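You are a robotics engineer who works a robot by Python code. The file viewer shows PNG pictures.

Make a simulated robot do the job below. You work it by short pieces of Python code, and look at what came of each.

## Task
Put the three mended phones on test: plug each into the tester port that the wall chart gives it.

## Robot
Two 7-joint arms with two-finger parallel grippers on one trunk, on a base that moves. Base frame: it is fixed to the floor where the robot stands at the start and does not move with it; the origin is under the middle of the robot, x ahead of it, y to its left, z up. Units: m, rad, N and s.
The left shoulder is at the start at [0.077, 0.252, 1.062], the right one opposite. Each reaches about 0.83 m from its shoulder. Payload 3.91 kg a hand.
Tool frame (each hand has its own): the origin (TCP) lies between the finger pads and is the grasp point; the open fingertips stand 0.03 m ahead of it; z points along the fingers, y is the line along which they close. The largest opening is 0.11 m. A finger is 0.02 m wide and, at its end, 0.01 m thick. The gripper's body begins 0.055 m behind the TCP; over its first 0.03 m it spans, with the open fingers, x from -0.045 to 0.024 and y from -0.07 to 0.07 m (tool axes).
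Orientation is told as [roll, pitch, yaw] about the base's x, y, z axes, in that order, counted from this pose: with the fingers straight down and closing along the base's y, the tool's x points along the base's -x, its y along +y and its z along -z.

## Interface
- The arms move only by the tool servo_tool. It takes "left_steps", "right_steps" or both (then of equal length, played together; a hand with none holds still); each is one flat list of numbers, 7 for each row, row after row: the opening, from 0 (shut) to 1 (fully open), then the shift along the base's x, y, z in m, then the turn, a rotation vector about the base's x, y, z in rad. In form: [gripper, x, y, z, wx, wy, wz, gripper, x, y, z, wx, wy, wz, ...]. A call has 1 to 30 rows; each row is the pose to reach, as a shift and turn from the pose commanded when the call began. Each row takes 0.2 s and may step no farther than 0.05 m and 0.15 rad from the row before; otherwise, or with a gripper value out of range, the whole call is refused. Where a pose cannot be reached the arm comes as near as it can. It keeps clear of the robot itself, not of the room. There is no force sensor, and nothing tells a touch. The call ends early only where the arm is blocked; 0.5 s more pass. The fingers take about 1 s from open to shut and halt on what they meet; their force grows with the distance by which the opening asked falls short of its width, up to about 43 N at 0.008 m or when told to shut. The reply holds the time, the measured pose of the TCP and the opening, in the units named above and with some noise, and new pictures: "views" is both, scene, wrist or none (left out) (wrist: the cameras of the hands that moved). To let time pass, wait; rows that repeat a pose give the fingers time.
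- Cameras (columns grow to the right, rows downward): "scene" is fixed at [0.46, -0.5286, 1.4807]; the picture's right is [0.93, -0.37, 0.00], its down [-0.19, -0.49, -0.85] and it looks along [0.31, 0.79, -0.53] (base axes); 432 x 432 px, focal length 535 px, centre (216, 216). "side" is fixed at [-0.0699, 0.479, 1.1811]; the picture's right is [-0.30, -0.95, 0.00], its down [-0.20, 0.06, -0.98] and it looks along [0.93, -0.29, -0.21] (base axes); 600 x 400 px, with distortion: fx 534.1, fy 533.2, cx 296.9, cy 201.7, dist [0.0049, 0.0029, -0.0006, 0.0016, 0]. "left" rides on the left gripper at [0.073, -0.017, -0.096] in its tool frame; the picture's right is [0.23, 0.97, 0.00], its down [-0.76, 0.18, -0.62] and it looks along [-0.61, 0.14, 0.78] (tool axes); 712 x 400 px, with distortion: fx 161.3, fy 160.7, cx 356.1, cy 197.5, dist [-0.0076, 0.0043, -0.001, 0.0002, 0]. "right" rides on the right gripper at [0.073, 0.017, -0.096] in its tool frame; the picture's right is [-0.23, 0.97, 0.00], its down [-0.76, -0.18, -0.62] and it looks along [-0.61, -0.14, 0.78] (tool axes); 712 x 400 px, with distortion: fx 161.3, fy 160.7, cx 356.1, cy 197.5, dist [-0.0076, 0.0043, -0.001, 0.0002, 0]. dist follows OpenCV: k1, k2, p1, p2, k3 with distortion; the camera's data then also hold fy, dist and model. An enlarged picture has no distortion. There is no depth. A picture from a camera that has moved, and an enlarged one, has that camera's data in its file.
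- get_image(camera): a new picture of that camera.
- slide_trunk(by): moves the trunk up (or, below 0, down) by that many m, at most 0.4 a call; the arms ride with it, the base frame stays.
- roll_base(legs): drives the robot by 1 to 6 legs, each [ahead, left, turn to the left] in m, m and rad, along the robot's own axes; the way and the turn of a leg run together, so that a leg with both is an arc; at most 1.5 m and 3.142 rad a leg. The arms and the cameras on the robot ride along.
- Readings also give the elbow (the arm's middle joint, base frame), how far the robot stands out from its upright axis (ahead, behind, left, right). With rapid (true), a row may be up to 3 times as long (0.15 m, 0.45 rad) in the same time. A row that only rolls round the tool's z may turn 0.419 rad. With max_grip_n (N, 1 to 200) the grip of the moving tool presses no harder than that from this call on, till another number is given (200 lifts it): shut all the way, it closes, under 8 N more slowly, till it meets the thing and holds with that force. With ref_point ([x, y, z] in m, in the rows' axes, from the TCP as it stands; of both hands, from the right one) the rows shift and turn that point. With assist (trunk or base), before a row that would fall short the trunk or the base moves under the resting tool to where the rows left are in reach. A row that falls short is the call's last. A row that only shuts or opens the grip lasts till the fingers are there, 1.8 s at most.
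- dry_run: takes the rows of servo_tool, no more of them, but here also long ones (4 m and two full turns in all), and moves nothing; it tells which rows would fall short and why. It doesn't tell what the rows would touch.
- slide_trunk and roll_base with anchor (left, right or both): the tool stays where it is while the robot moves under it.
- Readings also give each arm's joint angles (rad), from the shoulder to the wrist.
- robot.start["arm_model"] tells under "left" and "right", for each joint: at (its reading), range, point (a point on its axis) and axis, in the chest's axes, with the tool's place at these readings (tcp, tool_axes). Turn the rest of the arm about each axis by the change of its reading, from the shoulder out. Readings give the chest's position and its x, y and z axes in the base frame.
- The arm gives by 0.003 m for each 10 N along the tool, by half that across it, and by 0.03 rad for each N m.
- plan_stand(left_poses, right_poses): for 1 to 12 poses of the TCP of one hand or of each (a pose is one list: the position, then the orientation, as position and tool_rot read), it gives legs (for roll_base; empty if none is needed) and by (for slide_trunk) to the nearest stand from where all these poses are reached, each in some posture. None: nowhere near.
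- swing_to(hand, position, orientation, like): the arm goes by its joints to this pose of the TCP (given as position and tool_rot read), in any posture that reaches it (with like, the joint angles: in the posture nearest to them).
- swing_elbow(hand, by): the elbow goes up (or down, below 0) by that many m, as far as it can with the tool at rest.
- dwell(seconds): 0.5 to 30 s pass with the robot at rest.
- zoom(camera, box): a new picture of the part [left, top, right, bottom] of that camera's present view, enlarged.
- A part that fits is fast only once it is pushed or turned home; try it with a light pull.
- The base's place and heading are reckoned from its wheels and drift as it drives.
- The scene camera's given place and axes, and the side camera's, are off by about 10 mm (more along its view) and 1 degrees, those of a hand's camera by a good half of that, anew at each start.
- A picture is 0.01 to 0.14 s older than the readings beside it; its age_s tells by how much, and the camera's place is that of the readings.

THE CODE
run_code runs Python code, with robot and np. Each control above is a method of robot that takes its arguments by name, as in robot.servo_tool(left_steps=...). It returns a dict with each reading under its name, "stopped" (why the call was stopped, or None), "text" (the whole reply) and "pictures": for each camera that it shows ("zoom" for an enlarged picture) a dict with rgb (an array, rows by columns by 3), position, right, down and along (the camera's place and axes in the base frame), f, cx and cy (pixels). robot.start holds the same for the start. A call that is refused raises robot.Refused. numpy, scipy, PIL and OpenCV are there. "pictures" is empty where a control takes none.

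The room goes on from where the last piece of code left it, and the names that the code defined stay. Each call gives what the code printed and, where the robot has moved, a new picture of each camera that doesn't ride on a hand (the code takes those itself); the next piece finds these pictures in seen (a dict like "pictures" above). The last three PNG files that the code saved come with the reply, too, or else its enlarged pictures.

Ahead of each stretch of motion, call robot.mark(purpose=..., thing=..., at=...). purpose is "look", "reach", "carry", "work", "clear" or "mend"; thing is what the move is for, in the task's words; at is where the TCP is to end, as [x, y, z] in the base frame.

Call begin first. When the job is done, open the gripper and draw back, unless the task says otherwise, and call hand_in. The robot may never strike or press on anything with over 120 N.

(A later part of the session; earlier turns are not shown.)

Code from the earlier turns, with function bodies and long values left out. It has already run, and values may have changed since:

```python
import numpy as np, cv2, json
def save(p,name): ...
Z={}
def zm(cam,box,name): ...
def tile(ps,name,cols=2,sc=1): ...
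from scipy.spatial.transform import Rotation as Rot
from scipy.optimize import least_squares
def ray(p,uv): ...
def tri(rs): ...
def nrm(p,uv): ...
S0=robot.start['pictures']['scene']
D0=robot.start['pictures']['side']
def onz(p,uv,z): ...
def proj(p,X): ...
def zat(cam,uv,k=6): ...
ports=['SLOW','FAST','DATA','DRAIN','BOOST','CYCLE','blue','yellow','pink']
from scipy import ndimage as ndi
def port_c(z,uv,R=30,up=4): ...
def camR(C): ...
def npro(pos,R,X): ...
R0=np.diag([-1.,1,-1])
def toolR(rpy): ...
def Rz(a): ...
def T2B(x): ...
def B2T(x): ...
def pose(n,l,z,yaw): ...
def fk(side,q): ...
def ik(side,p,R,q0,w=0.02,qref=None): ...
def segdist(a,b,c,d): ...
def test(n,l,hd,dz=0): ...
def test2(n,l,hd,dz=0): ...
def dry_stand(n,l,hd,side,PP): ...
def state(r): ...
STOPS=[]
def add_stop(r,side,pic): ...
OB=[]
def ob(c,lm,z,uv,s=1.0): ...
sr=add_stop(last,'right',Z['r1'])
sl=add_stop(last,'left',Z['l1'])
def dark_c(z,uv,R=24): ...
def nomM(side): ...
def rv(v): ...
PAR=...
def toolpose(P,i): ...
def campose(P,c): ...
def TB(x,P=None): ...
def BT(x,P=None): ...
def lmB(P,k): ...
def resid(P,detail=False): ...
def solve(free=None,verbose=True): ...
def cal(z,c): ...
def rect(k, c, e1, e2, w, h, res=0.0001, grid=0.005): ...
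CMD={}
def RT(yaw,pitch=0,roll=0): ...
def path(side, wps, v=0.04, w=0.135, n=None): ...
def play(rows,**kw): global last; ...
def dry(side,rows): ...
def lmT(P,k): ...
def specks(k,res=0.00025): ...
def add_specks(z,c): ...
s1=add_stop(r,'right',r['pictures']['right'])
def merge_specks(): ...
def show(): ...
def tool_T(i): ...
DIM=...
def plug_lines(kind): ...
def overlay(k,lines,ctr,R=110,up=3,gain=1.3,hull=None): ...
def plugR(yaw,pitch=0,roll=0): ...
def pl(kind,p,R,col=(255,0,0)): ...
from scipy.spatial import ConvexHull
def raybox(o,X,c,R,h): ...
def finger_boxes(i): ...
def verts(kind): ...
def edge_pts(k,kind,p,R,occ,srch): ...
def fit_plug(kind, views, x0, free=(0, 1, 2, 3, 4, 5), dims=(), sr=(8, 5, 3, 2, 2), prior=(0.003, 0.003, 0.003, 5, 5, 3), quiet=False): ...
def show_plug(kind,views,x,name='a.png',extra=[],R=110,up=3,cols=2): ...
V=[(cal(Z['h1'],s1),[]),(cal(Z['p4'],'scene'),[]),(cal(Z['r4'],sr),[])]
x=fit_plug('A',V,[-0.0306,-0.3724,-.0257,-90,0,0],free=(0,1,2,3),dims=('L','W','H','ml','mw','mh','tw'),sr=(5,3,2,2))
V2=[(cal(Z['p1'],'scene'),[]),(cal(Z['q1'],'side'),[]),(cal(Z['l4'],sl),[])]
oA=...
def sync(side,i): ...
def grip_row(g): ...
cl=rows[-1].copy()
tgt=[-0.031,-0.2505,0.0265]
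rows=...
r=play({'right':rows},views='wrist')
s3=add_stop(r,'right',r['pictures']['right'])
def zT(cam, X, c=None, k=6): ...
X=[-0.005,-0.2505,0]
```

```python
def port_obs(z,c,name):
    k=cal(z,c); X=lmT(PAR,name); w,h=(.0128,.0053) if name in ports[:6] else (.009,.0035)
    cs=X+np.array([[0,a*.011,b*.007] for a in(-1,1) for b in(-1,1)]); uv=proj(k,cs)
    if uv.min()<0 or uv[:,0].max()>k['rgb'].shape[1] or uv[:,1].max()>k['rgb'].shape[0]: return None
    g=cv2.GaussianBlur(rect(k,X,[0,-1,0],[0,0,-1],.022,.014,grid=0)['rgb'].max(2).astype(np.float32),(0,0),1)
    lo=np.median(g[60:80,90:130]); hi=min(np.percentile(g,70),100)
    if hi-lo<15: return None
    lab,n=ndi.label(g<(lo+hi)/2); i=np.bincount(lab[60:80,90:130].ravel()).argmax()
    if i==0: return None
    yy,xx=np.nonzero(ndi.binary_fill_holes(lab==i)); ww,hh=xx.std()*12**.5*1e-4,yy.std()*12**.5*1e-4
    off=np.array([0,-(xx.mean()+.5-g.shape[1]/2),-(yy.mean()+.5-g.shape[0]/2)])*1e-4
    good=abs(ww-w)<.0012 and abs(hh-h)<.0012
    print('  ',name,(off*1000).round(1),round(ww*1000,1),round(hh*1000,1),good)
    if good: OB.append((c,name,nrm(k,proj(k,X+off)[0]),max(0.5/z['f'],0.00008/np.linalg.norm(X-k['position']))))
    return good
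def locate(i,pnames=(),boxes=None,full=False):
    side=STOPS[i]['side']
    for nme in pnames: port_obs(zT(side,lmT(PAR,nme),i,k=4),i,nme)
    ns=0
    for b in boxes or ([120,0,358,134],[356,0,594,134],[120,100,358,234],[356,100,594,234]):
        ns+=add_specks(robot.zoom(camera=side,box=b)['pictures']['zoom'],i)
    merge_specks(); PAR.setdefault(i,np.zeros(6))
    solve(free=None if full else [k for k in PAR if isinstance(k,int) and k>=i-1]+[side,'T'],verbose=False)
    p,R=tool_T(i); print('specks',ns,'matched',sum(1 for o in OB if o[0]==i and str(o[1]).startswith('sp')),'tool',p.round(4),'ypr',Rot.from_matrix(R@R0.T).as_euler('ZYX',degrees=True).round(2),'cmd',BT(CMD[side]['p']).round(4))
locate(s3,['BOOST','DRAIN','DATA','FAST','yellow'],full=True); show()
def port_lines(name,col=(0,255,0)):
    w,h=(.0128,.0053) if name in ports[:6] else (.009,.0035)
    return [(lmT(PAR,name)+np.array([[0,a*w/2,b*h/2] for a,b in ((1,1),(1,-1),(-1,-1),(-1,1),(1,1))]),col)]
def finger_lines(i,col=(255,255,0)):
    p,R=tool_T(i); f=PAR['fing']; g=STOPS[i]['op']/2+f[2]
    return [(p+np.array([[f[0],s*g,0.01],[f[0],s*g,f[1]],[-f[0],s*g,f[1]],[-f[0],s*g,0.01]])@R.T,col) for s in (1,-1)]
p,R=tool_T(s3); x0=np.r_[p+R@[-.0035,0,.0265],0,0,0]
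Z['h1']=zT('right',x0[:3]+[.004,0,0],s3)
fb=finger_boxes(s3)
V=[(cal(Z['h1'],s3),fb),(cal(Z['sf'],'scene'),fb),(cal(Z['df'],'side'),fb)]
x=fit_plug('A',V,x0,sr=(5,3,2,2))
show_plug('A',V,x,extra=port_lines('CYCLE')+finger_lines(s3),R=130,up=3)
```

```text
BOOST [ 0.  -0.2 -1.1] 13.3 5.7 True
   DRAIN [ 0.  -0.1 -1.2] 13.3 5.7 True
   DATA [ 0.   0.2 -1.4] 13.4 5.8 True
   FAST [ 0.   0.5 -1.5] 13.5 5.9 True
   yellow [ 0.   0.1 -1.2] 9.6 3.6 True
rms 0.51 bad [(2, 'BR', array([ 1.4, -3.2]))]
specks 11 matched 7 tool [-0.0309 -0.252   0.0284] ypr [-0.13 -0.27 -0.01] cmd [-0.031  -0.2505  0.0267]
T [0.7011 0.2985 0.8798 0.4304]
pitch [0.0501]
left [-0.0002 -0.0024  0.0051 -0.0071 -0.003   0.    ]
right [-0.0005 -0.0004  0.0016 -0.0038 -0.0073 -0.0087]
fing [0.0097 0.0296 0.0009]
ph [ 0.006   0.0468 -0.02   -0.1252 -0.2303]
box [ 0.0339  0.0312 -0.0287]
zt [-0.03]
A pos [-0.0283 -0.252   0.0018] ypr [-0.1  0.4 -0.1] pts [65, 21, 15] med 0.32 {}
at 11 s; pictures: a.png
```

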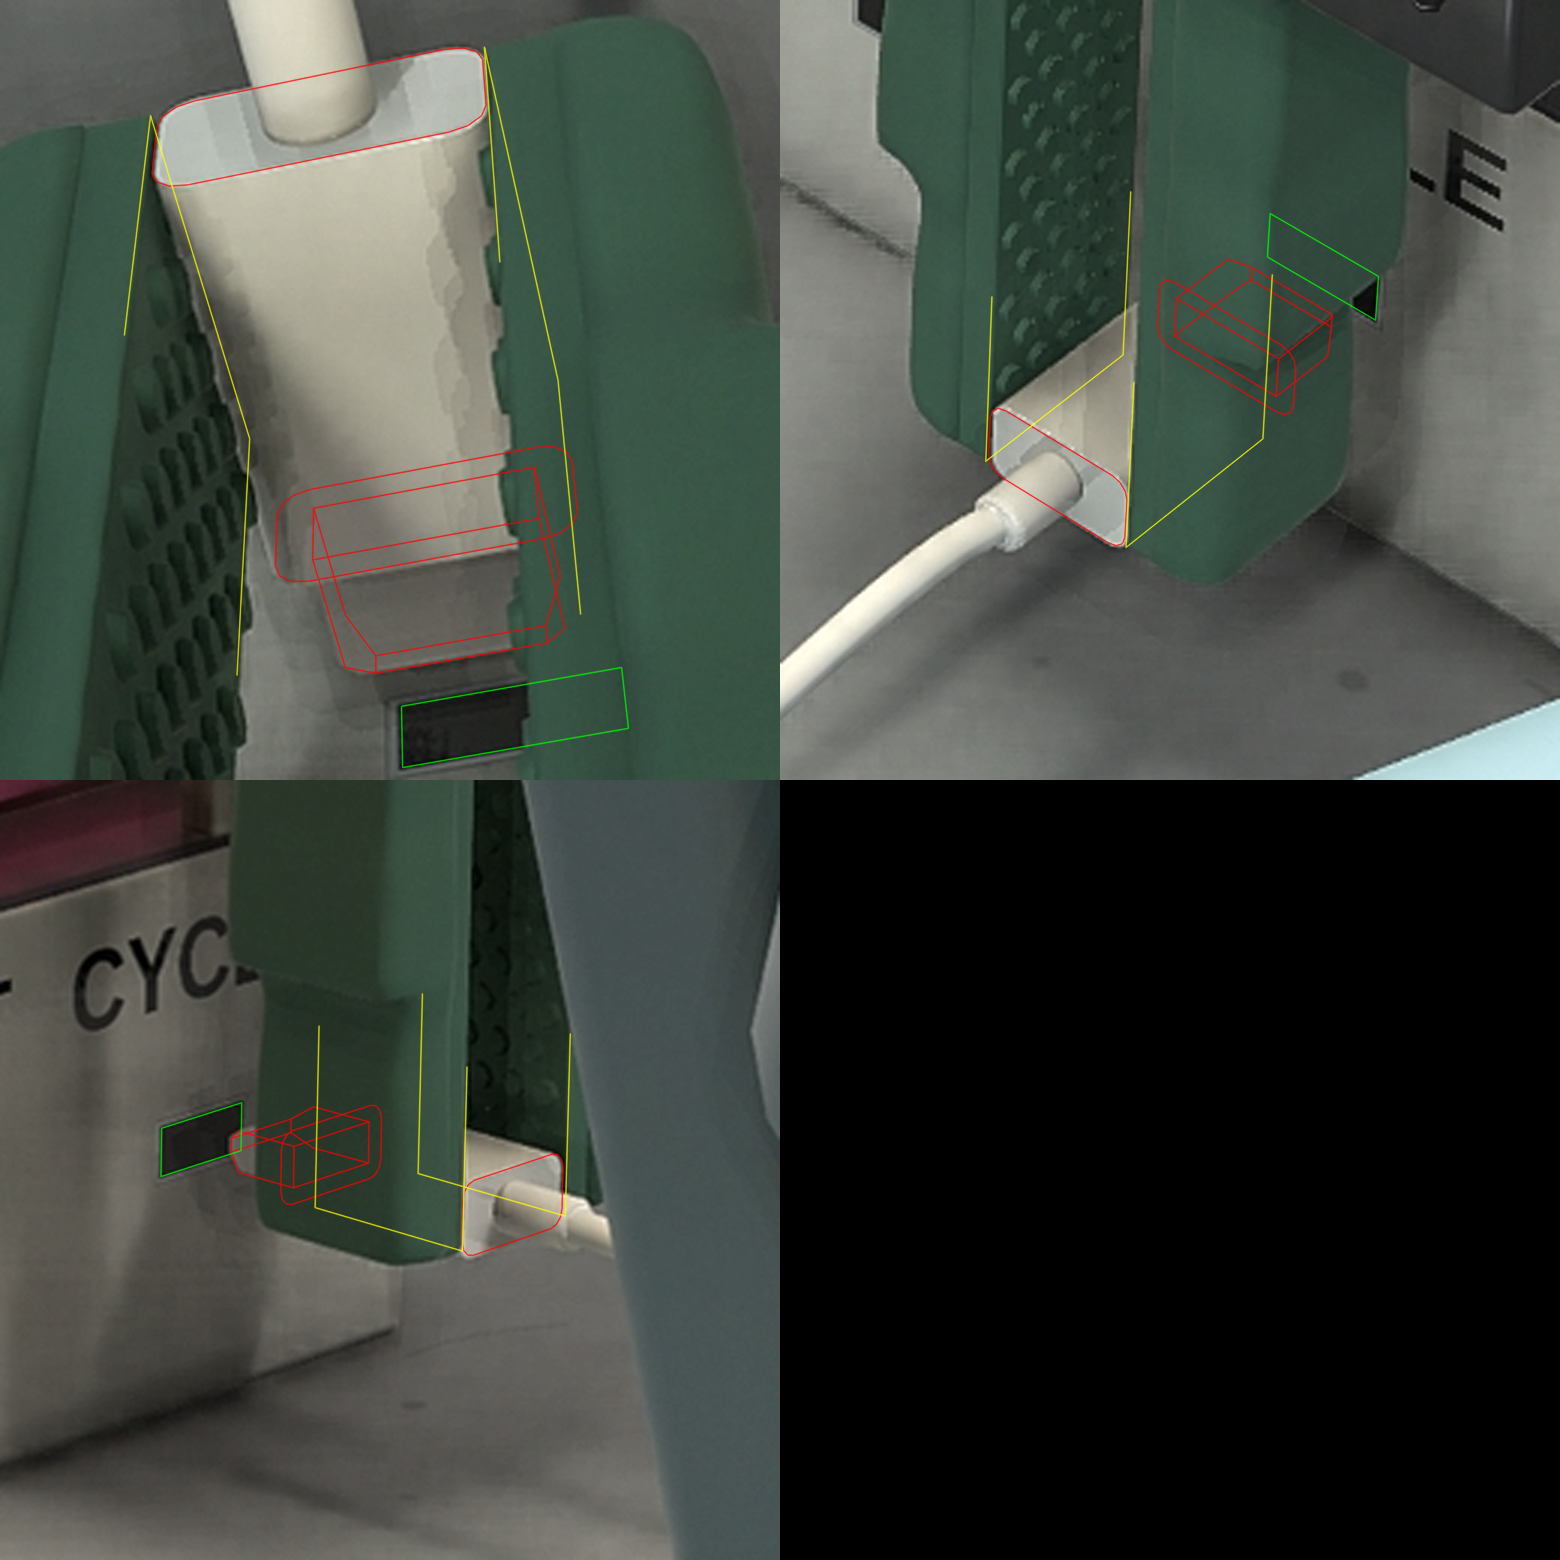

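```python
def rel(ds,g=0,rot=None):
    Rt=Rz(PAR['T'][3]); gs=np.broadcast_to(g,(len(ds),))
    return np.array([np.r_[gg,Rt@np.array(d,float),Rt@np.radians(rot) if rot is not None else np.zeros(3)] for d,gg in zip(ds,gs)])
def inhand(i,x):
    p,R=tool_T(i); return R.T@(x[:3]-p),R.T@plugR(*x[3:])
def predict(i,H):
    p,R=tool_T(i); return np.r_[p+R@H[0],Rot.from_matrix(R@H[1]).as_euler('ZYX',degrees=True)]
H=inhand(s3,x); print(H[0])
def check(r,side,kind,port,pn,H,cams=('scene','side'),R=130,**kw):
    i=add_stop(r,side,r['pictures'][side]); locate(i,pn)
    x0=predict(i,H); fb=finger_boxes(i); blk=[(np.array([lmT(PAR,port)[0]+.05,lmT(PAR,port)[1],lmT(PAR,port)[2]]),np.eye(3),np.array([.05,.03,.03 if kind=='A' else .005]))]
    V=[(cal(zT(side,x0[:3]+[.004,0,0],i),i),fb+blk)]+[(cal(zT(c,x0[:3]),c),fb+blk) for c in cams]
    x=fit_plug(kind,V,x0,**{'sr':(5,3,2,2),**kw}); Rp_=plugR(*x[3:]); d=DIM[kind]
    print('tip-port mm',((x[:3]+Rp_@[d['L']/2+d['ml'],0,0]-lmT(PAR,port))*1000).round(1),'face-port',((x[:3]+Rp_@[d['L']/2,0,0]-lmT(PAR,port))*1000).round(1),'in hand',(inhand(i,x)[0]*1000).round(1))
    show_plug(kind,V,x,extra=port_lines(port)+finger_lines(i),R=R,up=2,cols=3)
    return i,x,V
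rows=rel([[.002,.0015,-.0017],[.005,.0015,-.0017],[.0085,.0015,-.0017]])
robot.mark(purpose='work',thing="white lead's plug into the CYCLE port",at=TB([-0.0146,-0.2505,0.0267]).round(4).tolist())
r=play({'right':rows},views='wrist')
i,x,V=check(r,'right','A','CYCLE',['BOOST','DRAIN','DATA'],H)
```

```text
[-0.00249224  0.00008705  0.0266882 ]
right cmd [-0.0225 -0.249   0.025 ] meas-cmd [-0.0002 -0.0003  0.0014] rot [-0.001  -0.002  -0.0003] open 0.0147 q [2.293, 0.572, -1.688, 1.707, -1.443, 1.522, -1.998] elbow [-0.18 -0.52  0.23]
t 11.6 stopped None chest [0.2993, -0.0113, 1.0742]
   BOOST [ 0.  -0.   0.5] 13.2 5.6 True
   DRAIN [ 0.  -0.3  0.4] 13.2 5.6 True
   DATA [ 0.  -0.5  0.2] 13.2 5.7 True
rms 0.7 bad [(2, 'BR', array([ 1.4, -3.2])), (6, 'sp97', array([-4.3, -1. ])), (6, 'sp107', array([-3.3, -2.1])), (7, 'sp97', array([-4.2, -0.9])), (7, 'sp107', array([-3.3, -2. ]))]
specks 13 matched 11 tool [-0.0235 -0.2497  0.0267] ypr [-0.06 -0.19  0.05] cmd [-0.0225 -0.249   0.025 ]
A pos [-0.021  -0.2497  0.0002] ypr [-0.1 -1.3  0.2] pts [53, 21, 13] med 0.16 {}
tip-port mm [0.5 0.7 0.7] face-port [-9.   0.7  0.5] in hand [-2.4  0.  26.4]
at 12 s; pictures: scene, side, a.png
```

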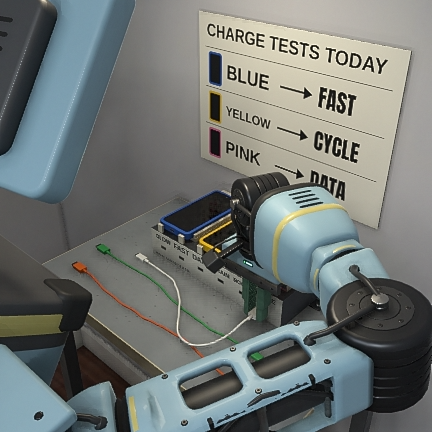

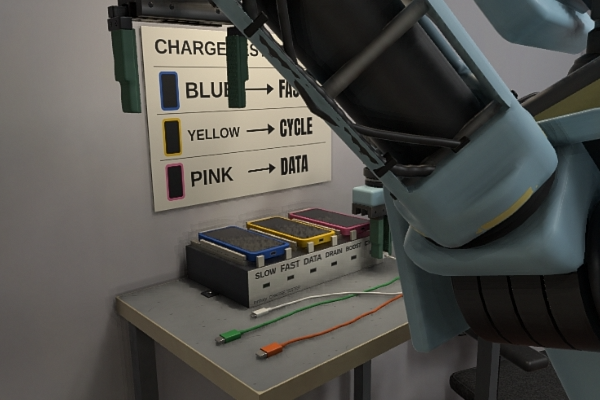

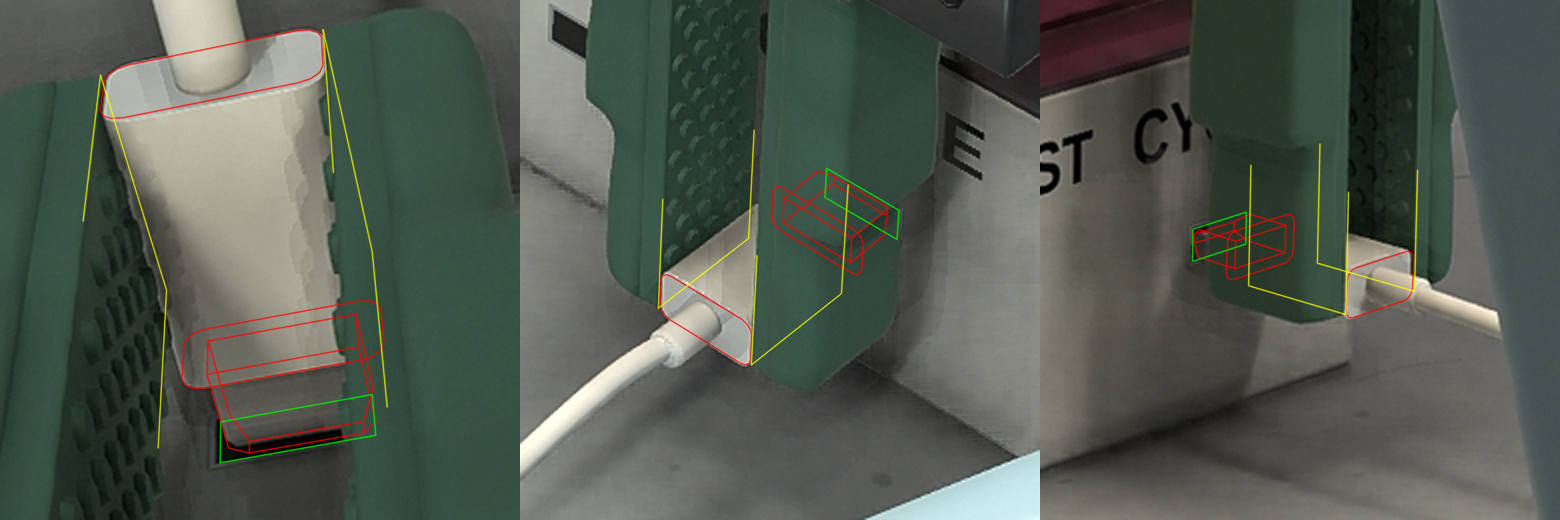

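```python
def locate(i,pnames=(),boxes=None,full=False):
    side=STOPS[i]['side']; old=set(PAR)
    for nme in pnames: port_obs(zT(side,lmT(PAR,nme),i,k=4),i,nme)
    ns=0
    for b in boxes or ([120,0,358,134],[356,0,594,134],[120,100,358,234],[356,100,594,234]):
        ns+=add_specks(robot.zoom(camera=side,box=b)['pictures']['zoom'],i)
    merge_specks(); PAR.setdefault(i,np.zeros(6))
    sp=sorted({o[1] for o in OB if o[0]==i and str(o[1]).startswith('sp')})
    solve(free=None if full else [k for k in PAR if isinstance(k,int) and k>=i-1]+[side]+sp,verbose=False)
    p,R=tool_T(i); print('specks',ns,'matched',len(sp),'tool',p.round(4),'ypr',Rot.from_matrix(R@R0.T).as_euler('ZYX',degrees=True).round(2),'cmd',BT(CMD[side]['p']).round(4))
rows=rel([[.003,-.0005,-.0002],[.006,-.0005,-.0002],[.009,-.0005,-.0002],[.011,-.0005,-.0002]])
r=play({'right':rows},views='wrist')
i,x,V=check(r,'right','A','CYCLE',['BOOST','DRAIN','DATA'],H)
tile([v[0] for v in V],'b.png',cols=3)
```

```text
right cmd [-0.0115 -0.2495  0.0248] meas-cmd [-0.002  -0.0011  0.0022] rot [-0.      0.009   0.0007] open 0.0147 q [2.286, 0.56, -1.686, 1.662, -1.435, 1.531, -2.033] elbow [-0.17 -0.51  0.23]
t 12.9 stopped None chest [0.2985, -0.0121, 1.0747]
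rms 0.68 bad [(2, 'BR', array([ 1.4, -3.2])), (6, 'sp97', array([-4.3, -1. ])), (6, 'sp107', array([-3.3, -2.1])), (7, 'sp97', array([-4.2, -0.9])), (7, 'sp107', array([-3.3, -2. ]))]
specks 13 matched 12 tool [-0.0158 -0.2503  0.0272] ypr [-0.    0.47 -0.01] cmd [-0.0115 -0.2495  0.0248]
A pos [-0.0135 -0.2502  0.0005] ypr [-0.5 -1.3 -0.6] pts [42, 22, 12] med 0.15 {}
tip-port mm [ 8. -0.  1.] face-port [-1.5  0.1  0.8] in hand [-2.5  0.1 26.7]
at 13 s; pictures: scene, side, a.png
```

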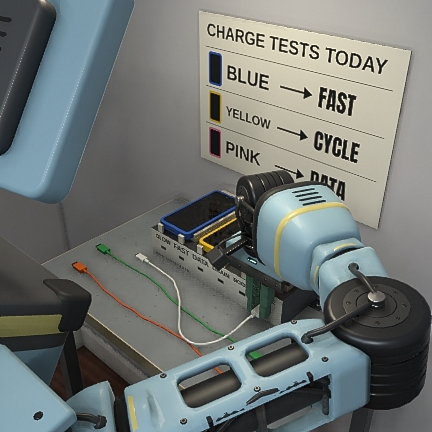

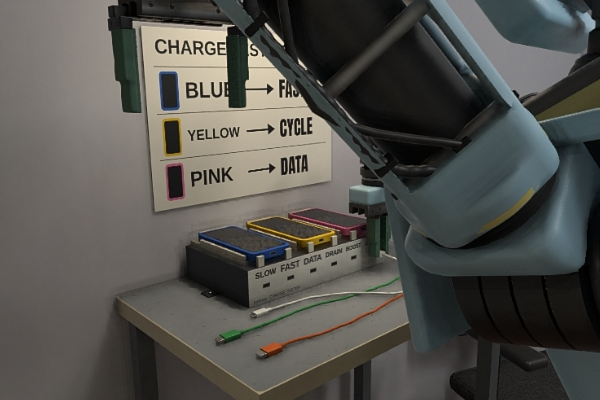

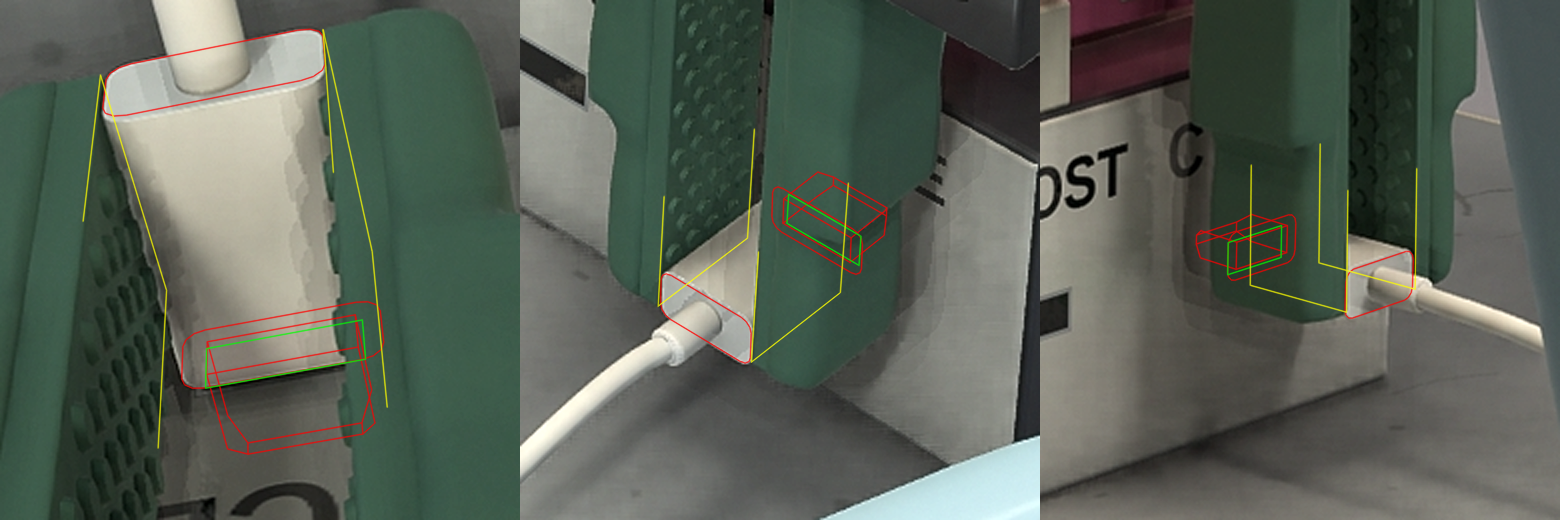

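```python
OB[:]=[o for o in OB if o[1] not in ('sp97','sp107')]
for k in ('sp97','sp107'): PAR.pop(k)
rows=rel([[.0018,0,-.0003],[.0035,0,-.0005]])
r=play({'right':rows},views='wrist')
i,x,V=check(r,'right','A','CYCLE',['BOOST','DRAIN','DATA'],H)
tile([v[0] for v in V],'b.png',cols=3)
```

```text
right cmd [-0.008  -0.2495  0.0243] meas-cmd [-0.0055 -0.0004  0.0027] rot [-0.001   0.013   0.0037] open 0.0147 q [2.285, 0.553, -1.686, 1.646, -1.433, 1.534, -2.046] elbow [-0.18 -0.51  0.23]
t 13.6 stopped None chest [0.297, -0.0137, 1.0742]
   BOOST [0.  0.1 0.6] 13.2 5.6 True
   DRAIN [ 0.  -0.1  0.5] 13.2 5.7 True
   DATA [ 0.  -0.2  0.4] 13.2 5.7 True
rms 0.48 bad [(2, 'BR', array([ 1.4, -3.2]))]
specks 11 matched 11 tool [-0.014  -0.2502  0.027 ] ypr [ 0.15  0.73 -0.04] cmd [-0.008  -0.2495  0.0243]
A pos [-0.0119 -0.2501  0.0004] ypr [-0.5  0.  -0.6] pts [21, 13, 12] med 0.09 {}
tip-port mm [9.6 0.1 0.4] face-port [0.1 0.2 0.4] in hand [-2.5  0.1 26.6]
at 14 s; pictures: scene, side, a.png
```

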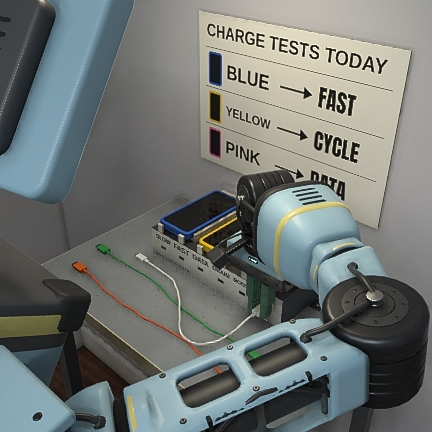

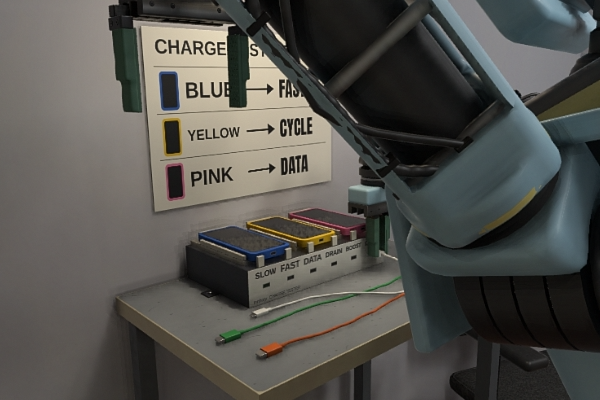

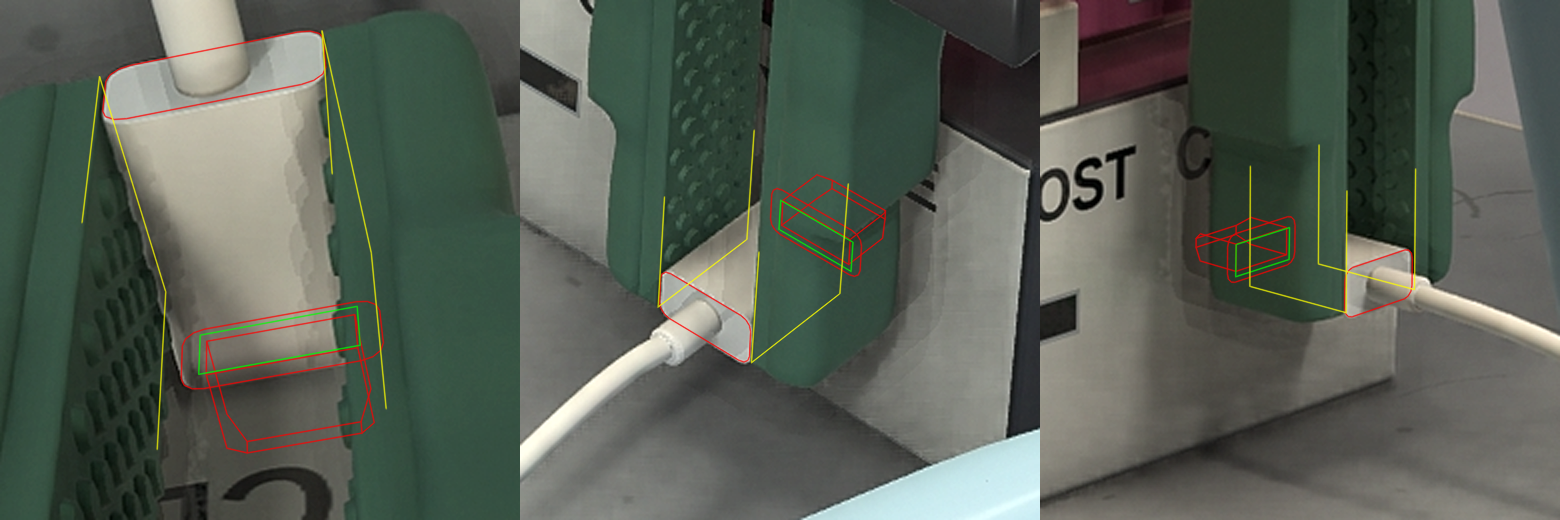

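```python
rows=rel([[-.004,0,.0004],[-.0072,0,.0007]])
robot.mark(purpose='work',thing="light pull on the plug in CYCLE",at=TB([-0.0145,-0.2503,0.027]).round(4).tolist())
r=play({'right':rows},views='wrist')
i,x,V=check(r,'right','A','CYCLE',['BOOST','DRAIN','DATA'],H)
```

```text
right cmd [-0.0152 -0.2495  0.025 ] meas-cmd [ 0.0013 -0.0004  0.0017] rot [ 0.001  -0.004  -0.0023] open 0.0147 q [2.302, 0.56, -1.705, 1.67, -1.435, 1.513, -2.026] elbow [-0.18 -0.51  0.23]
t 14.2 stopped None chest [0.2995, -0.0106, 1.0743]
   BOOST [0.  0.1 1. ] 13.2 5.7 True
   DRAIN [ 0.  -0.4  1.1] 13.2 5.7 True
   DATA [ 0.  -0.9  1.3] 13.1 5.6 True
rms 0.61 bad [(2, 'BR', array([ 1.4, -3.2])), (8, 'sp125', array([5.8, 6.3]))]
specks 14 matched 13 tool [-0.0144 -0.2502  0.0268] ypr [-0.06 -0.13 -0.01] cmd [-0.0152 -0.2495  0.025 ]
A pos [-0.0119 -0.2501  0.0003] ypr [-0.4 -1.4 -0.4] pts [41, 19, 12] med 0.14 {}
tip-port mm [9.6 0.1 0.8] face-port [0.1 0.2 0.6] in hand [-2.5  0.1 26.5]
at 14 s; pictures: scene, side, a.png
```

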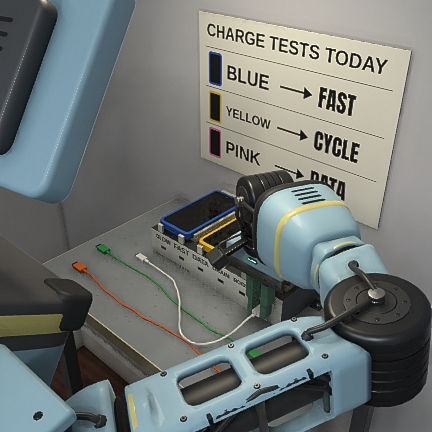

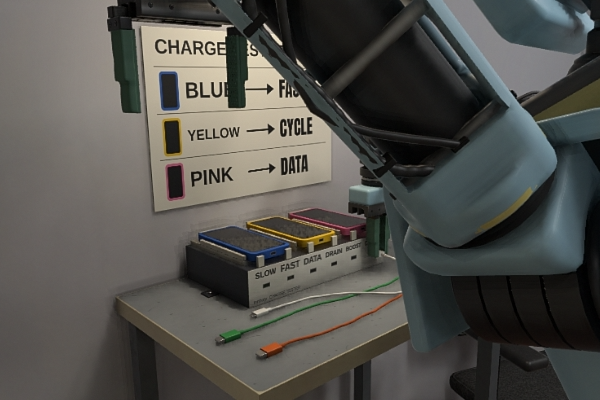

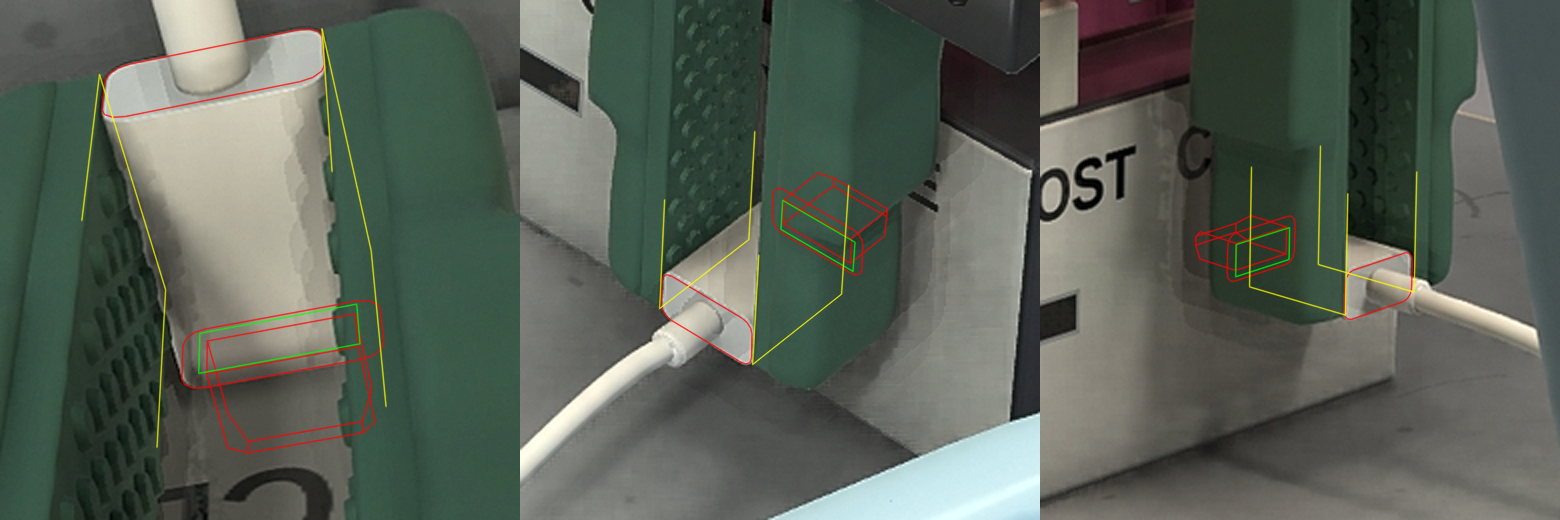

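```python
OB[:]=[o for o in OB if o[1]!='sp125']; PAR.pop('sp125')
c0=BT(CMD['right']['p']); tgt=[-0.074,-0.335,0.12]
op=rel([[.0008,0,0]],g=0.028/.11); op[0,1:4]=0
CMD['right']['g']=0.028/.11
rows=np.vstack([op,path('right',[(c0+[-.002,0,.03],RT(0),.028),([-0.04,-0.27,0.10],RT(-30),.032),(tgt,RT(-88),.034)],v=.04)])
print(len(rows),dry('right',rows))
robot.mark(purpose='clear',thing="white lead's plug in CYCLE",at=TB(tgt).round(4).tolist())
r=play({'right':rows},views='wrist')
# left swing, checked on the model
cpos=np.array(r['chest position']); C=np.array(r['chest axes']).T
gA=fit_plug('A',[(cal(Z['p1'],'scene'),[]),(cal(Z['q1'],'side'),[])],[-.0613,.112,-.026,88.5,0,0],free=(0,1,3),sr=(6,4,3,2))
q0=np.array(r['left_joint angles'])
for qi in ([2.3,.9,-1.8,2.0,1.64,-1.5,2.64],[2.3,.9,-1.8,2.0,-1.5,1.5,-.5]):
    q,e,m=ik('left',C.T@(TB([-.0613,.1085,.075])-cpos),C.T@RT(88.5),np.array(qi)); print(q.round(2),e)
    for t in np.linspace(0,1,9):
        p,R,J=fk('left',q0+(q-q0)*t); print('  ',BT(cpos+C@p).round(2),(Rz(PAR['T'][3]).T@C@R[:,2]).round(2),'elbow',BT(cpos+C@J[3]).round(2))
```

```text
15 every row is in reach
right cmd [-0.074 -0.335  0.12 ] meas-cmd [ 0.0001 -0.0001  0.0009] rot [-0.003  -0.0001 -0.0045] open 0.0327 q [2.576, 0.838, -1.742, 1.906, -1.243, 1.632, -0.532] elbow [-0.25 -0.59  0.28]
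t 17.8 stopped None chest [0.2996, -0.0121, 1.0732]
A pos [-0.0619  0.1122 -0.026 ] ypr [88.2  0.   0. ] pts [71, 104] med 0.46 {}
[ 2.38  0.8  -1.64  1.87  1.77 -1.62  2.59] 8.321375271019014e-06
   [-0.14  0.2   0.31] [-0.  0. -1.] elbow [-0.4   0.36  0.42]
   [-0.17  0.3   0.3 ] [ 0.08 -0.09 -0.99] elbow [-0.46  0.4   0.38]
   [-0.18  0.37  0.25] [ 0.13 -0.21 -0.97] elbow [-0.49  0.44  0.32]
   [-0.18  0.39  0.19] [ 0.13 -0.34 -0.93] elbow [-0.49  0.46  0.25]
   [-0.15  0.36  0.13] [ 0.09 -0.44 -0.89] elbow [-0.46  0.47  0.2 ]
   [-0.12  0.3   0.09] [ 0.02 -0.47 -0.88] elbow [-0.41  0.46  0.16]
   [-0.09  0.22  0.07] [-0.05 -0.41 -0.91] elbow [-0.34  0.44  0.16]
   [-0.07  0.15  0.07] [-0.07 -0.25 -0.97] elbow [-0.28  0.4   0.19]
   [-0.06  0.11  0.07] [ 0. -0. -1.] elbow [-0.24  0.36  0.24]
[ 2.38  0.8  -1.64  1.87 -1.37  1.63 -0.55] 5.360583602716346e-06
   [-0.14  0.2   0.31] [-0.  0. -1.] elbow [-0.4   0.36  0.42]
   [-0.07  0.34  0.33] [ 0.56  0.13 -0.82] elbow [-0.46  0.4   0.38]
   [-0.04  0.46  0.36] [ 0.87  0.27 -0.42] elbow [-0.49  0.44  0.32]
   [-0.02  0.49  0.36] [0.98 0.22 0.  ] elbow [-0.49  0.46  0.25]
   [0.01 0.42 0.35] [ 0.95 -0.13  0.3 ] elbow [-0.46  0.47  0.2 ]
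   [0.01 0.27 0.32] [ 0.71 -0.63  0.31] elbow [-0.41  0.46  0.16]
   [-0.03  0.12  0.23] [ 0.28 -0.96 -0.06] elbow [-0.34  0.44  0.16]
   [-0.07  0.06  0.13] [-0.05 -0.74 -0.67] elbow [-0.28  0.4   0.19]
   [-0.06  0.11  0.07] [ 0. -0. -1.] elbow [-0.24  0.36  0.24]
at 18 s; pictures: scene, side
```

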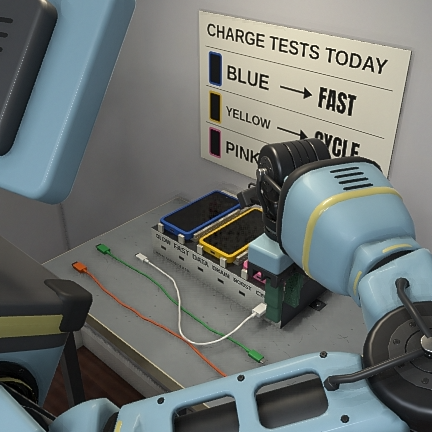

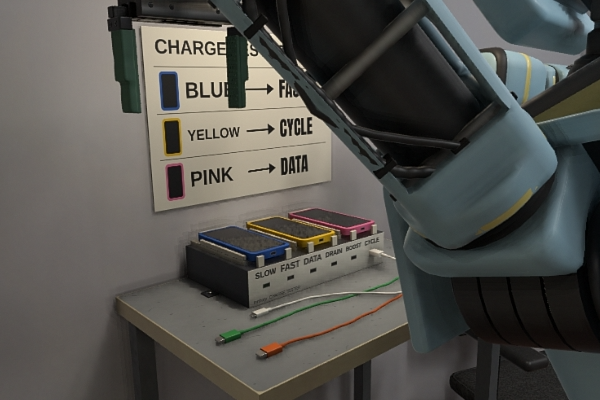

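```python
tgt=[-.0619,.1087,.075]
robot.mark(purpose='reach',thing="green lead's tester plug",at=TB(tgt).round(4).tolist())
try:
    r=robot.swing_to(hand='left',position=TB(tgt).tolist(),orientation=[0,0,float(PAR['T'][3]+np.radians(88.2))],like=[2.38,.8,-1.64,1.87,1.77,-1.62,2.59]); last=r
    print(r['text'])
    CMD['left'].update(p=TB(tgt),R=RT(88.2))
    g=robot.get_image(camera='left')['pictures']['left']; save(g,'a.png')
except robot.Refused as e: print('refused',e)
```

```text
t: 23.0
left_position: [0.6, 0.3723, 0.9559]
left_tool_rot: [0.001, -0.003, 1.972]
left_opening: 0.1101
left_joint angles: [2.334, 0.798, -1.58, 1.864, 1.744, -1.663, 2.597]
left_elbow: [0.3356, 0.5287, 1.1117]
right_position: [0.7739, -0.0366, 1.0007]
right_tool_rot: [0.0, -0.004, -1.106]
right_opening: 0.0327
right_joint angles: [2.588, 0.836, -1.758, 1.904, -1.237, 1.625, -0.539]
right_elbow: [0.7217, -0.3395, 1.1619]
trunk travel left (down, up): [-0.325, 0.189]
robot x, y, heading: [0.2457, -0.0367, 0.447]
stands out: [0.568, 0.311, 0.535, 0.55]
chest position: [0.2997, -0.012, 1.0729]
chest axes: [[0.7626, 0.3661, -0.5333], [-0.4328, 0.9015, 0.0], [0.4808, 0.2309, 0.8459]]
at 23 s; pictures: scene, side, a.png
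```

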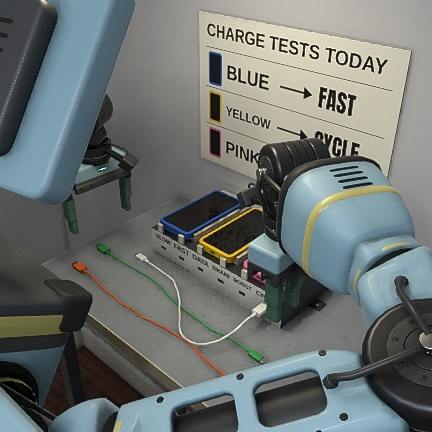

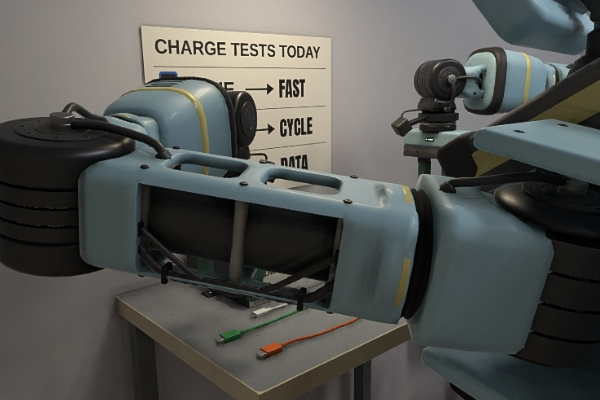

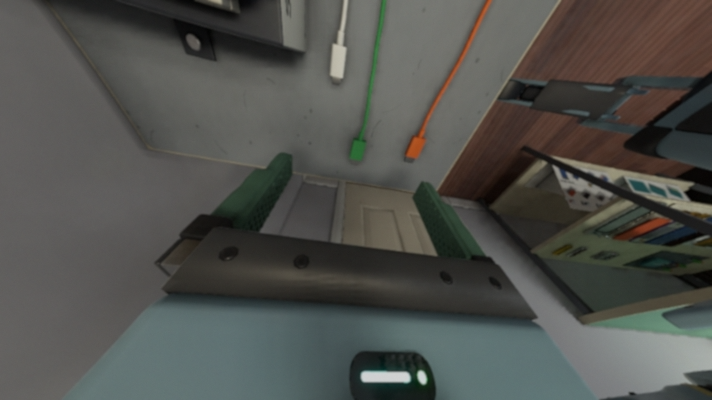

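```python
i=add_stop(r,'left',g); s4=i
locate(i,[],boxes=[[180,0,358,100],[356,0,534,100],[180,90,358,190],[356,90,534,190]])
def fview(i,cam,up=3):
    p,R=tool_T(i); out=[]
    for s in (1,-1):
        X=p+R@[0,s*STOPS[i]['op']/2,.025]; z=zT(cam,X,i if cam in('left','right') else None)
        out.append(overlay(cal(z,i if cam in('left','right') else cam),finger_lines(i),X,R=80,up=up,gain=1.6))
    return out
V=[(cal(zT('left',gA[:3],i),i),[]),(cal(zT('scene',gA[:3]),'scene'),[]),(cal(zT('side',gA[:3]),'side'),[])]
gA=fit_plug('A',V,gA,free=(0,1,3),sr=(4,3,2))
tile(fview(i,'scene')+fview(i,'left')+[overlay(k,pl('A',gA[:3],plugR(*gA[3:])),gA[:3],R=80) for k,_ in V[:2]],'a.png',cols=3)
```

```text
rms 0.45 bad [(2, 'BR', array([ 1.4, -3.2]))]
specks 14 matched 13 tool [-0.0611  0.1093  0.0752] ypr [88.3  -0.18  0.11] cmd [-0.0619  0.1087  0.075 ]
A pos [-0.0623  0.1125 -0.026 ] ypr [88.1  0.   0. ] pts [119, 71, 91] med 0.35 {}
at 23 s; pictures: a.png
```

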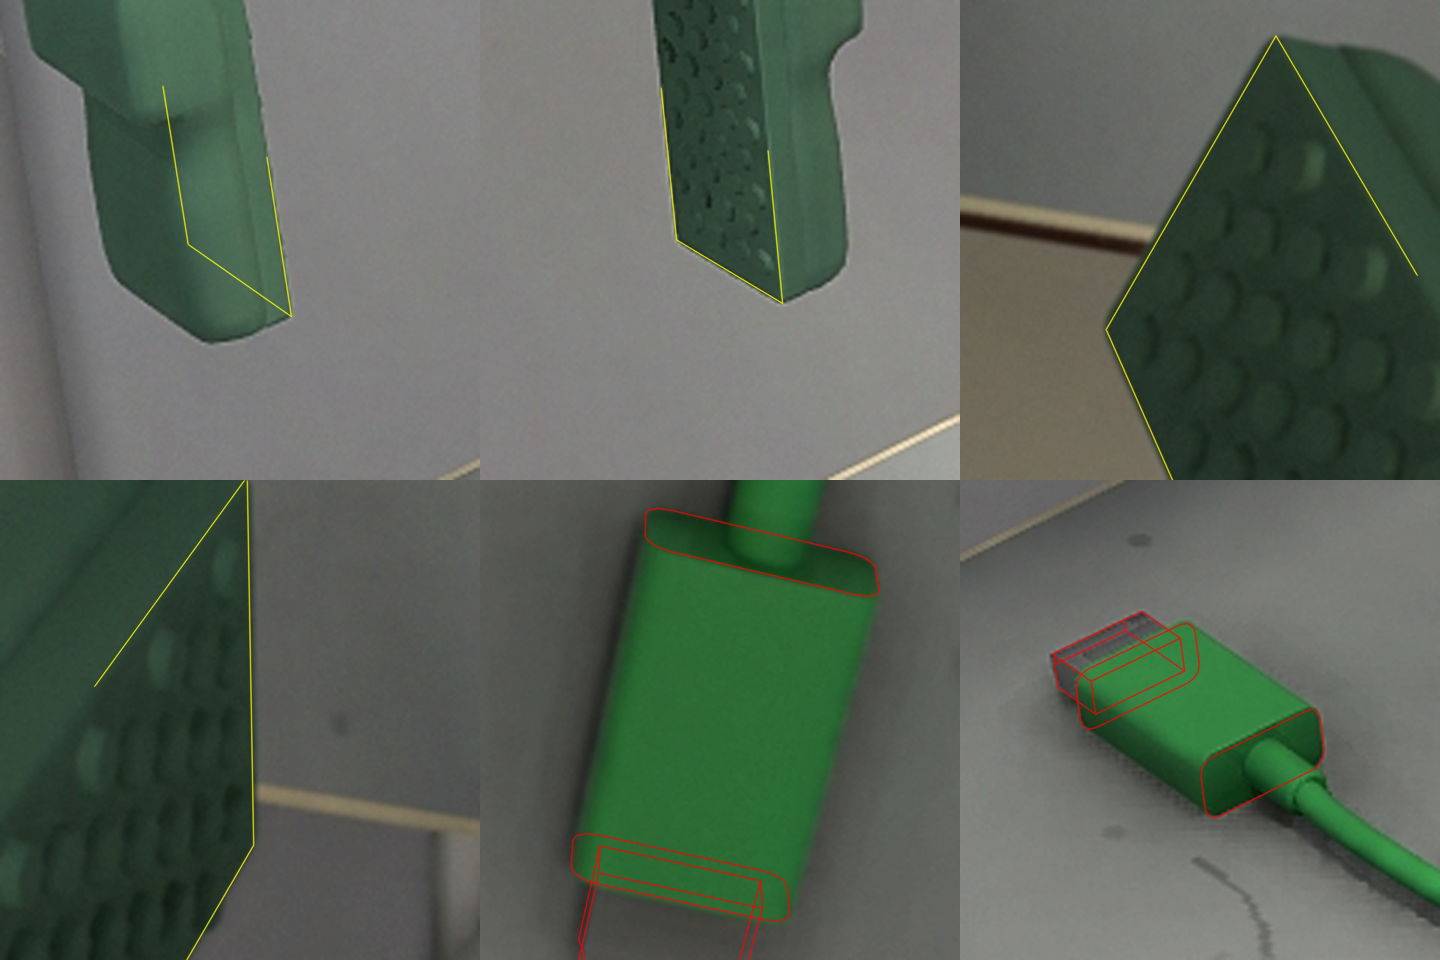

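```python
def grasp_rows(side,x,back,z=0.0006,g=0.027,zmid=0.022):
    d=plugR(x[3])[:,0]; t=np.r_[(x[:3]-back*d)[:2],z]
    rows=path(side,[(np.r_[t[:2],zmid],RT(x[3]),g+.004),(t,RT(x[3]),g)],v=0.016)
    cl=rows[-1].copy(); cl[0]=0
    return np.vstack([rows,cl]),t
sync('left',s4)
rows,t=grasp_rows('left',gA,.0035); print(len(rows),dry('left',rows))
robot.mark(purpose='reach',thing="green lead's tester plug",at=TB(t).round(4).tolist())
r=play({'left':rows},views='wrist')
def held(r,side,kind,x0,cams=('scene',)):
    i=add_stop(r,side,r['pictures'][side]); locate(i,[],boxes=[[180,0,358,100],[356,0,534,100],[150,90,328,190],[384,90,562,190]])
    fb=finger_boxes(i); V=[(cal(zT(side,x0[:3],i),i),fb)]+[(cal(zT(c,x0[:3]),c),fb) for c in cams]
    x=fit_plug(kind,V,x0,sr=(6,4,3,2)); H=inhand(i,x); print('in hand',(H[0]*1000).round(1))
    show_plug(kind,V,x,extra=finger_lines(i),R=130,up=2,cols=3); return i,x,H
i,x,H=held(r,'left','A',gA)
```

```text
7 every row is in reach
left cmd [-0.0624  0.109   0.0006] meas-cmd [-0.0004 -0.0004  0.0003] rot [ 0.0009 -0.002   0.0037] open 0.0145 q [2.194, 0.813, -1.642, 1.906, 1.604, -1.532, 2.613] elbow [-0.24  0.36  0.2 ]
t 25.0 stopped None chest [0.2979, -0.0118, 1.0765]
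rms 0.44 bad [(2, 'BR', array([ 1.4, -3.2]))]
specks 12 matched 12 tool [-0.0632  0.1091  0.0002] ypr [88.29 -0.02 -0.08] cmd [-0.0624  0.109   0.0006]
A pos [-0.0633  0.112  -0.0253] ypr [87.6  1.3  0.1] pts [61, 22] med 0.22 {}
in hand [-2.9  0.2 25.5]
at 25 s; pictures: scene, side, a.png
```

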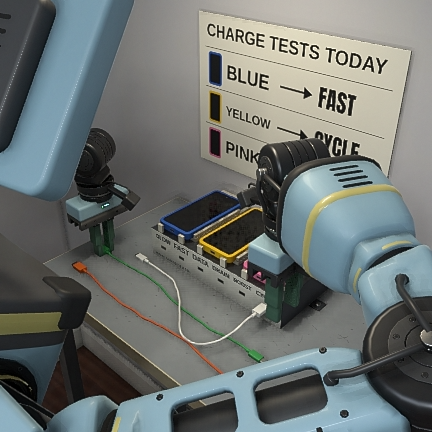

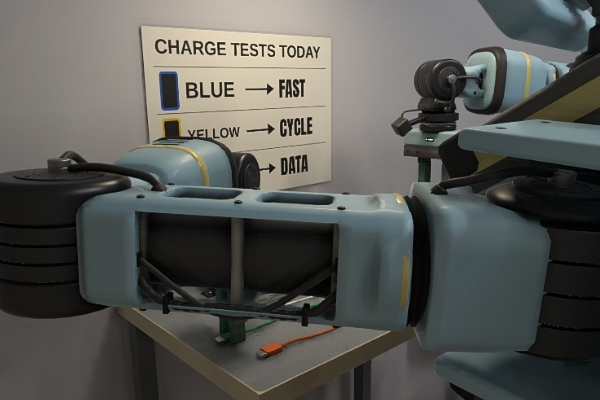

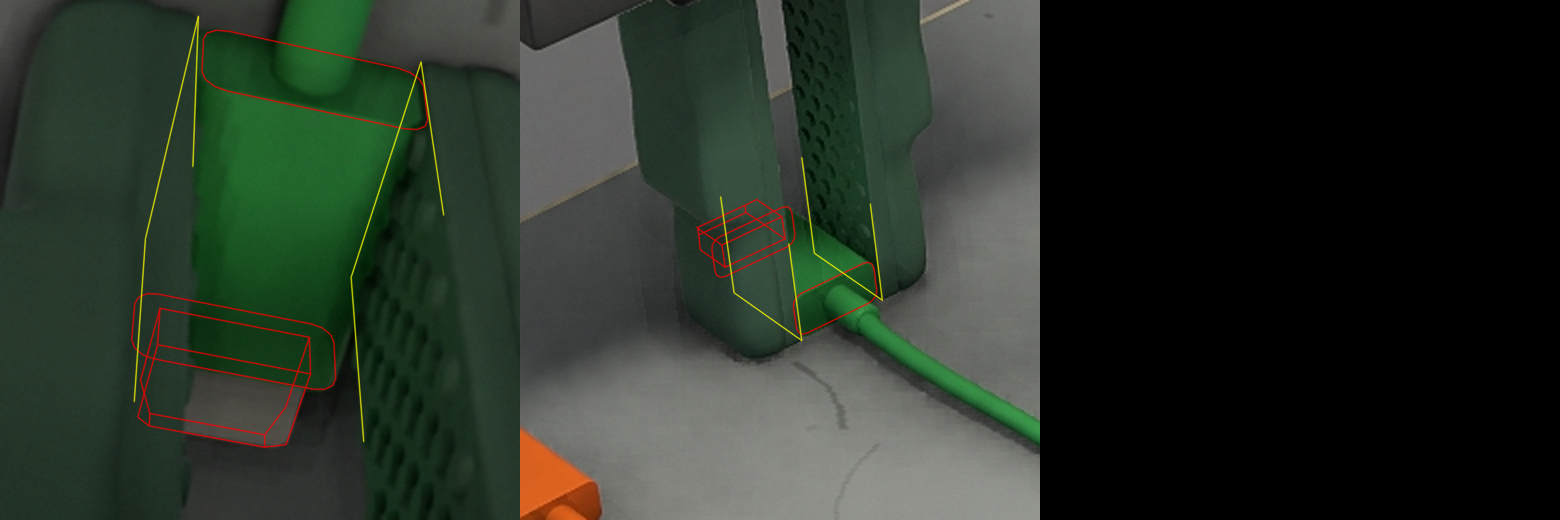

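```python
sync('left',i)
tgt=[-0.030,-0.1002,0.026]
rows=path('left',[([-0.067,0.105,0.028],RT(84),0),([-0.10,0.03,0.055],RT(52),0),([-0.105,-0.06,0.052],RT(16),0),([-0.065,-0.098,0.034],RT(2),0),(tgt,RT(0),0)],v=0.032,w=0.12)
print(len(rows),dry('left',rows))
robot.mark(purpose='carry',thing="green lead's plug to the DATA port",at=TB(tgt).round(4).tolist())
r=play({'left':rows},views='wrist')
i,x,V=check(r,'left','A','DATA',['SLOW','FAST','DRAIN','BOOST','blue','pink'],H,cams=('scene',))
save(r['pictures']['left'],'b.png')
```

```text
16 every row is in reach
left cmd [-0.03   -0.1002  0.026 ] meas-cmd [ 0.0007 -0.0004  0.0009] rot [-0.005   0.     -0.0014] open 0.0145 q [2.187, 0.204, -1.562, 1.478, 1.627, -1.593, 1.257] elbow [-0.15  0.18  0.21]
t 28.8 stopped None chest [0.2987, -0.0128, 1.0785]
   SLOW [0.  0.1 0.2] 13.2 5.8 True
   FAST [0.  1.5 0.4] 10.4 5.7 False
   DRAIN [0.  0.6 0.7] 13.2 5.7 True
   BOOST [0.  0.8 0.9] 13.2 5.7 True
   pink [0.  1.1 0.8] 9.5 3.5 True
rms 0.44 bad [(2, 'BR', array([ 1.4, -3.2]))]
specks 13 matched 12 tool [-0.0297 -0.101   0.0268] ypr [-0.13 -0.02 -0.14] cmd [-0.03   -0.1002  0.026 ]
A pos [-0.0277 -0.1015  0.0028] ypr [0.6 2.1 0.4] pts [78, 13] med 0.15 {}
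tip-port mm [-6.2 -1.1  2. ] face-port [-15.7  -1.2   2.3] in hand [-2.  -0.4 24. ]
at 29 s; pictures: scene, side, a.png, b.png
```

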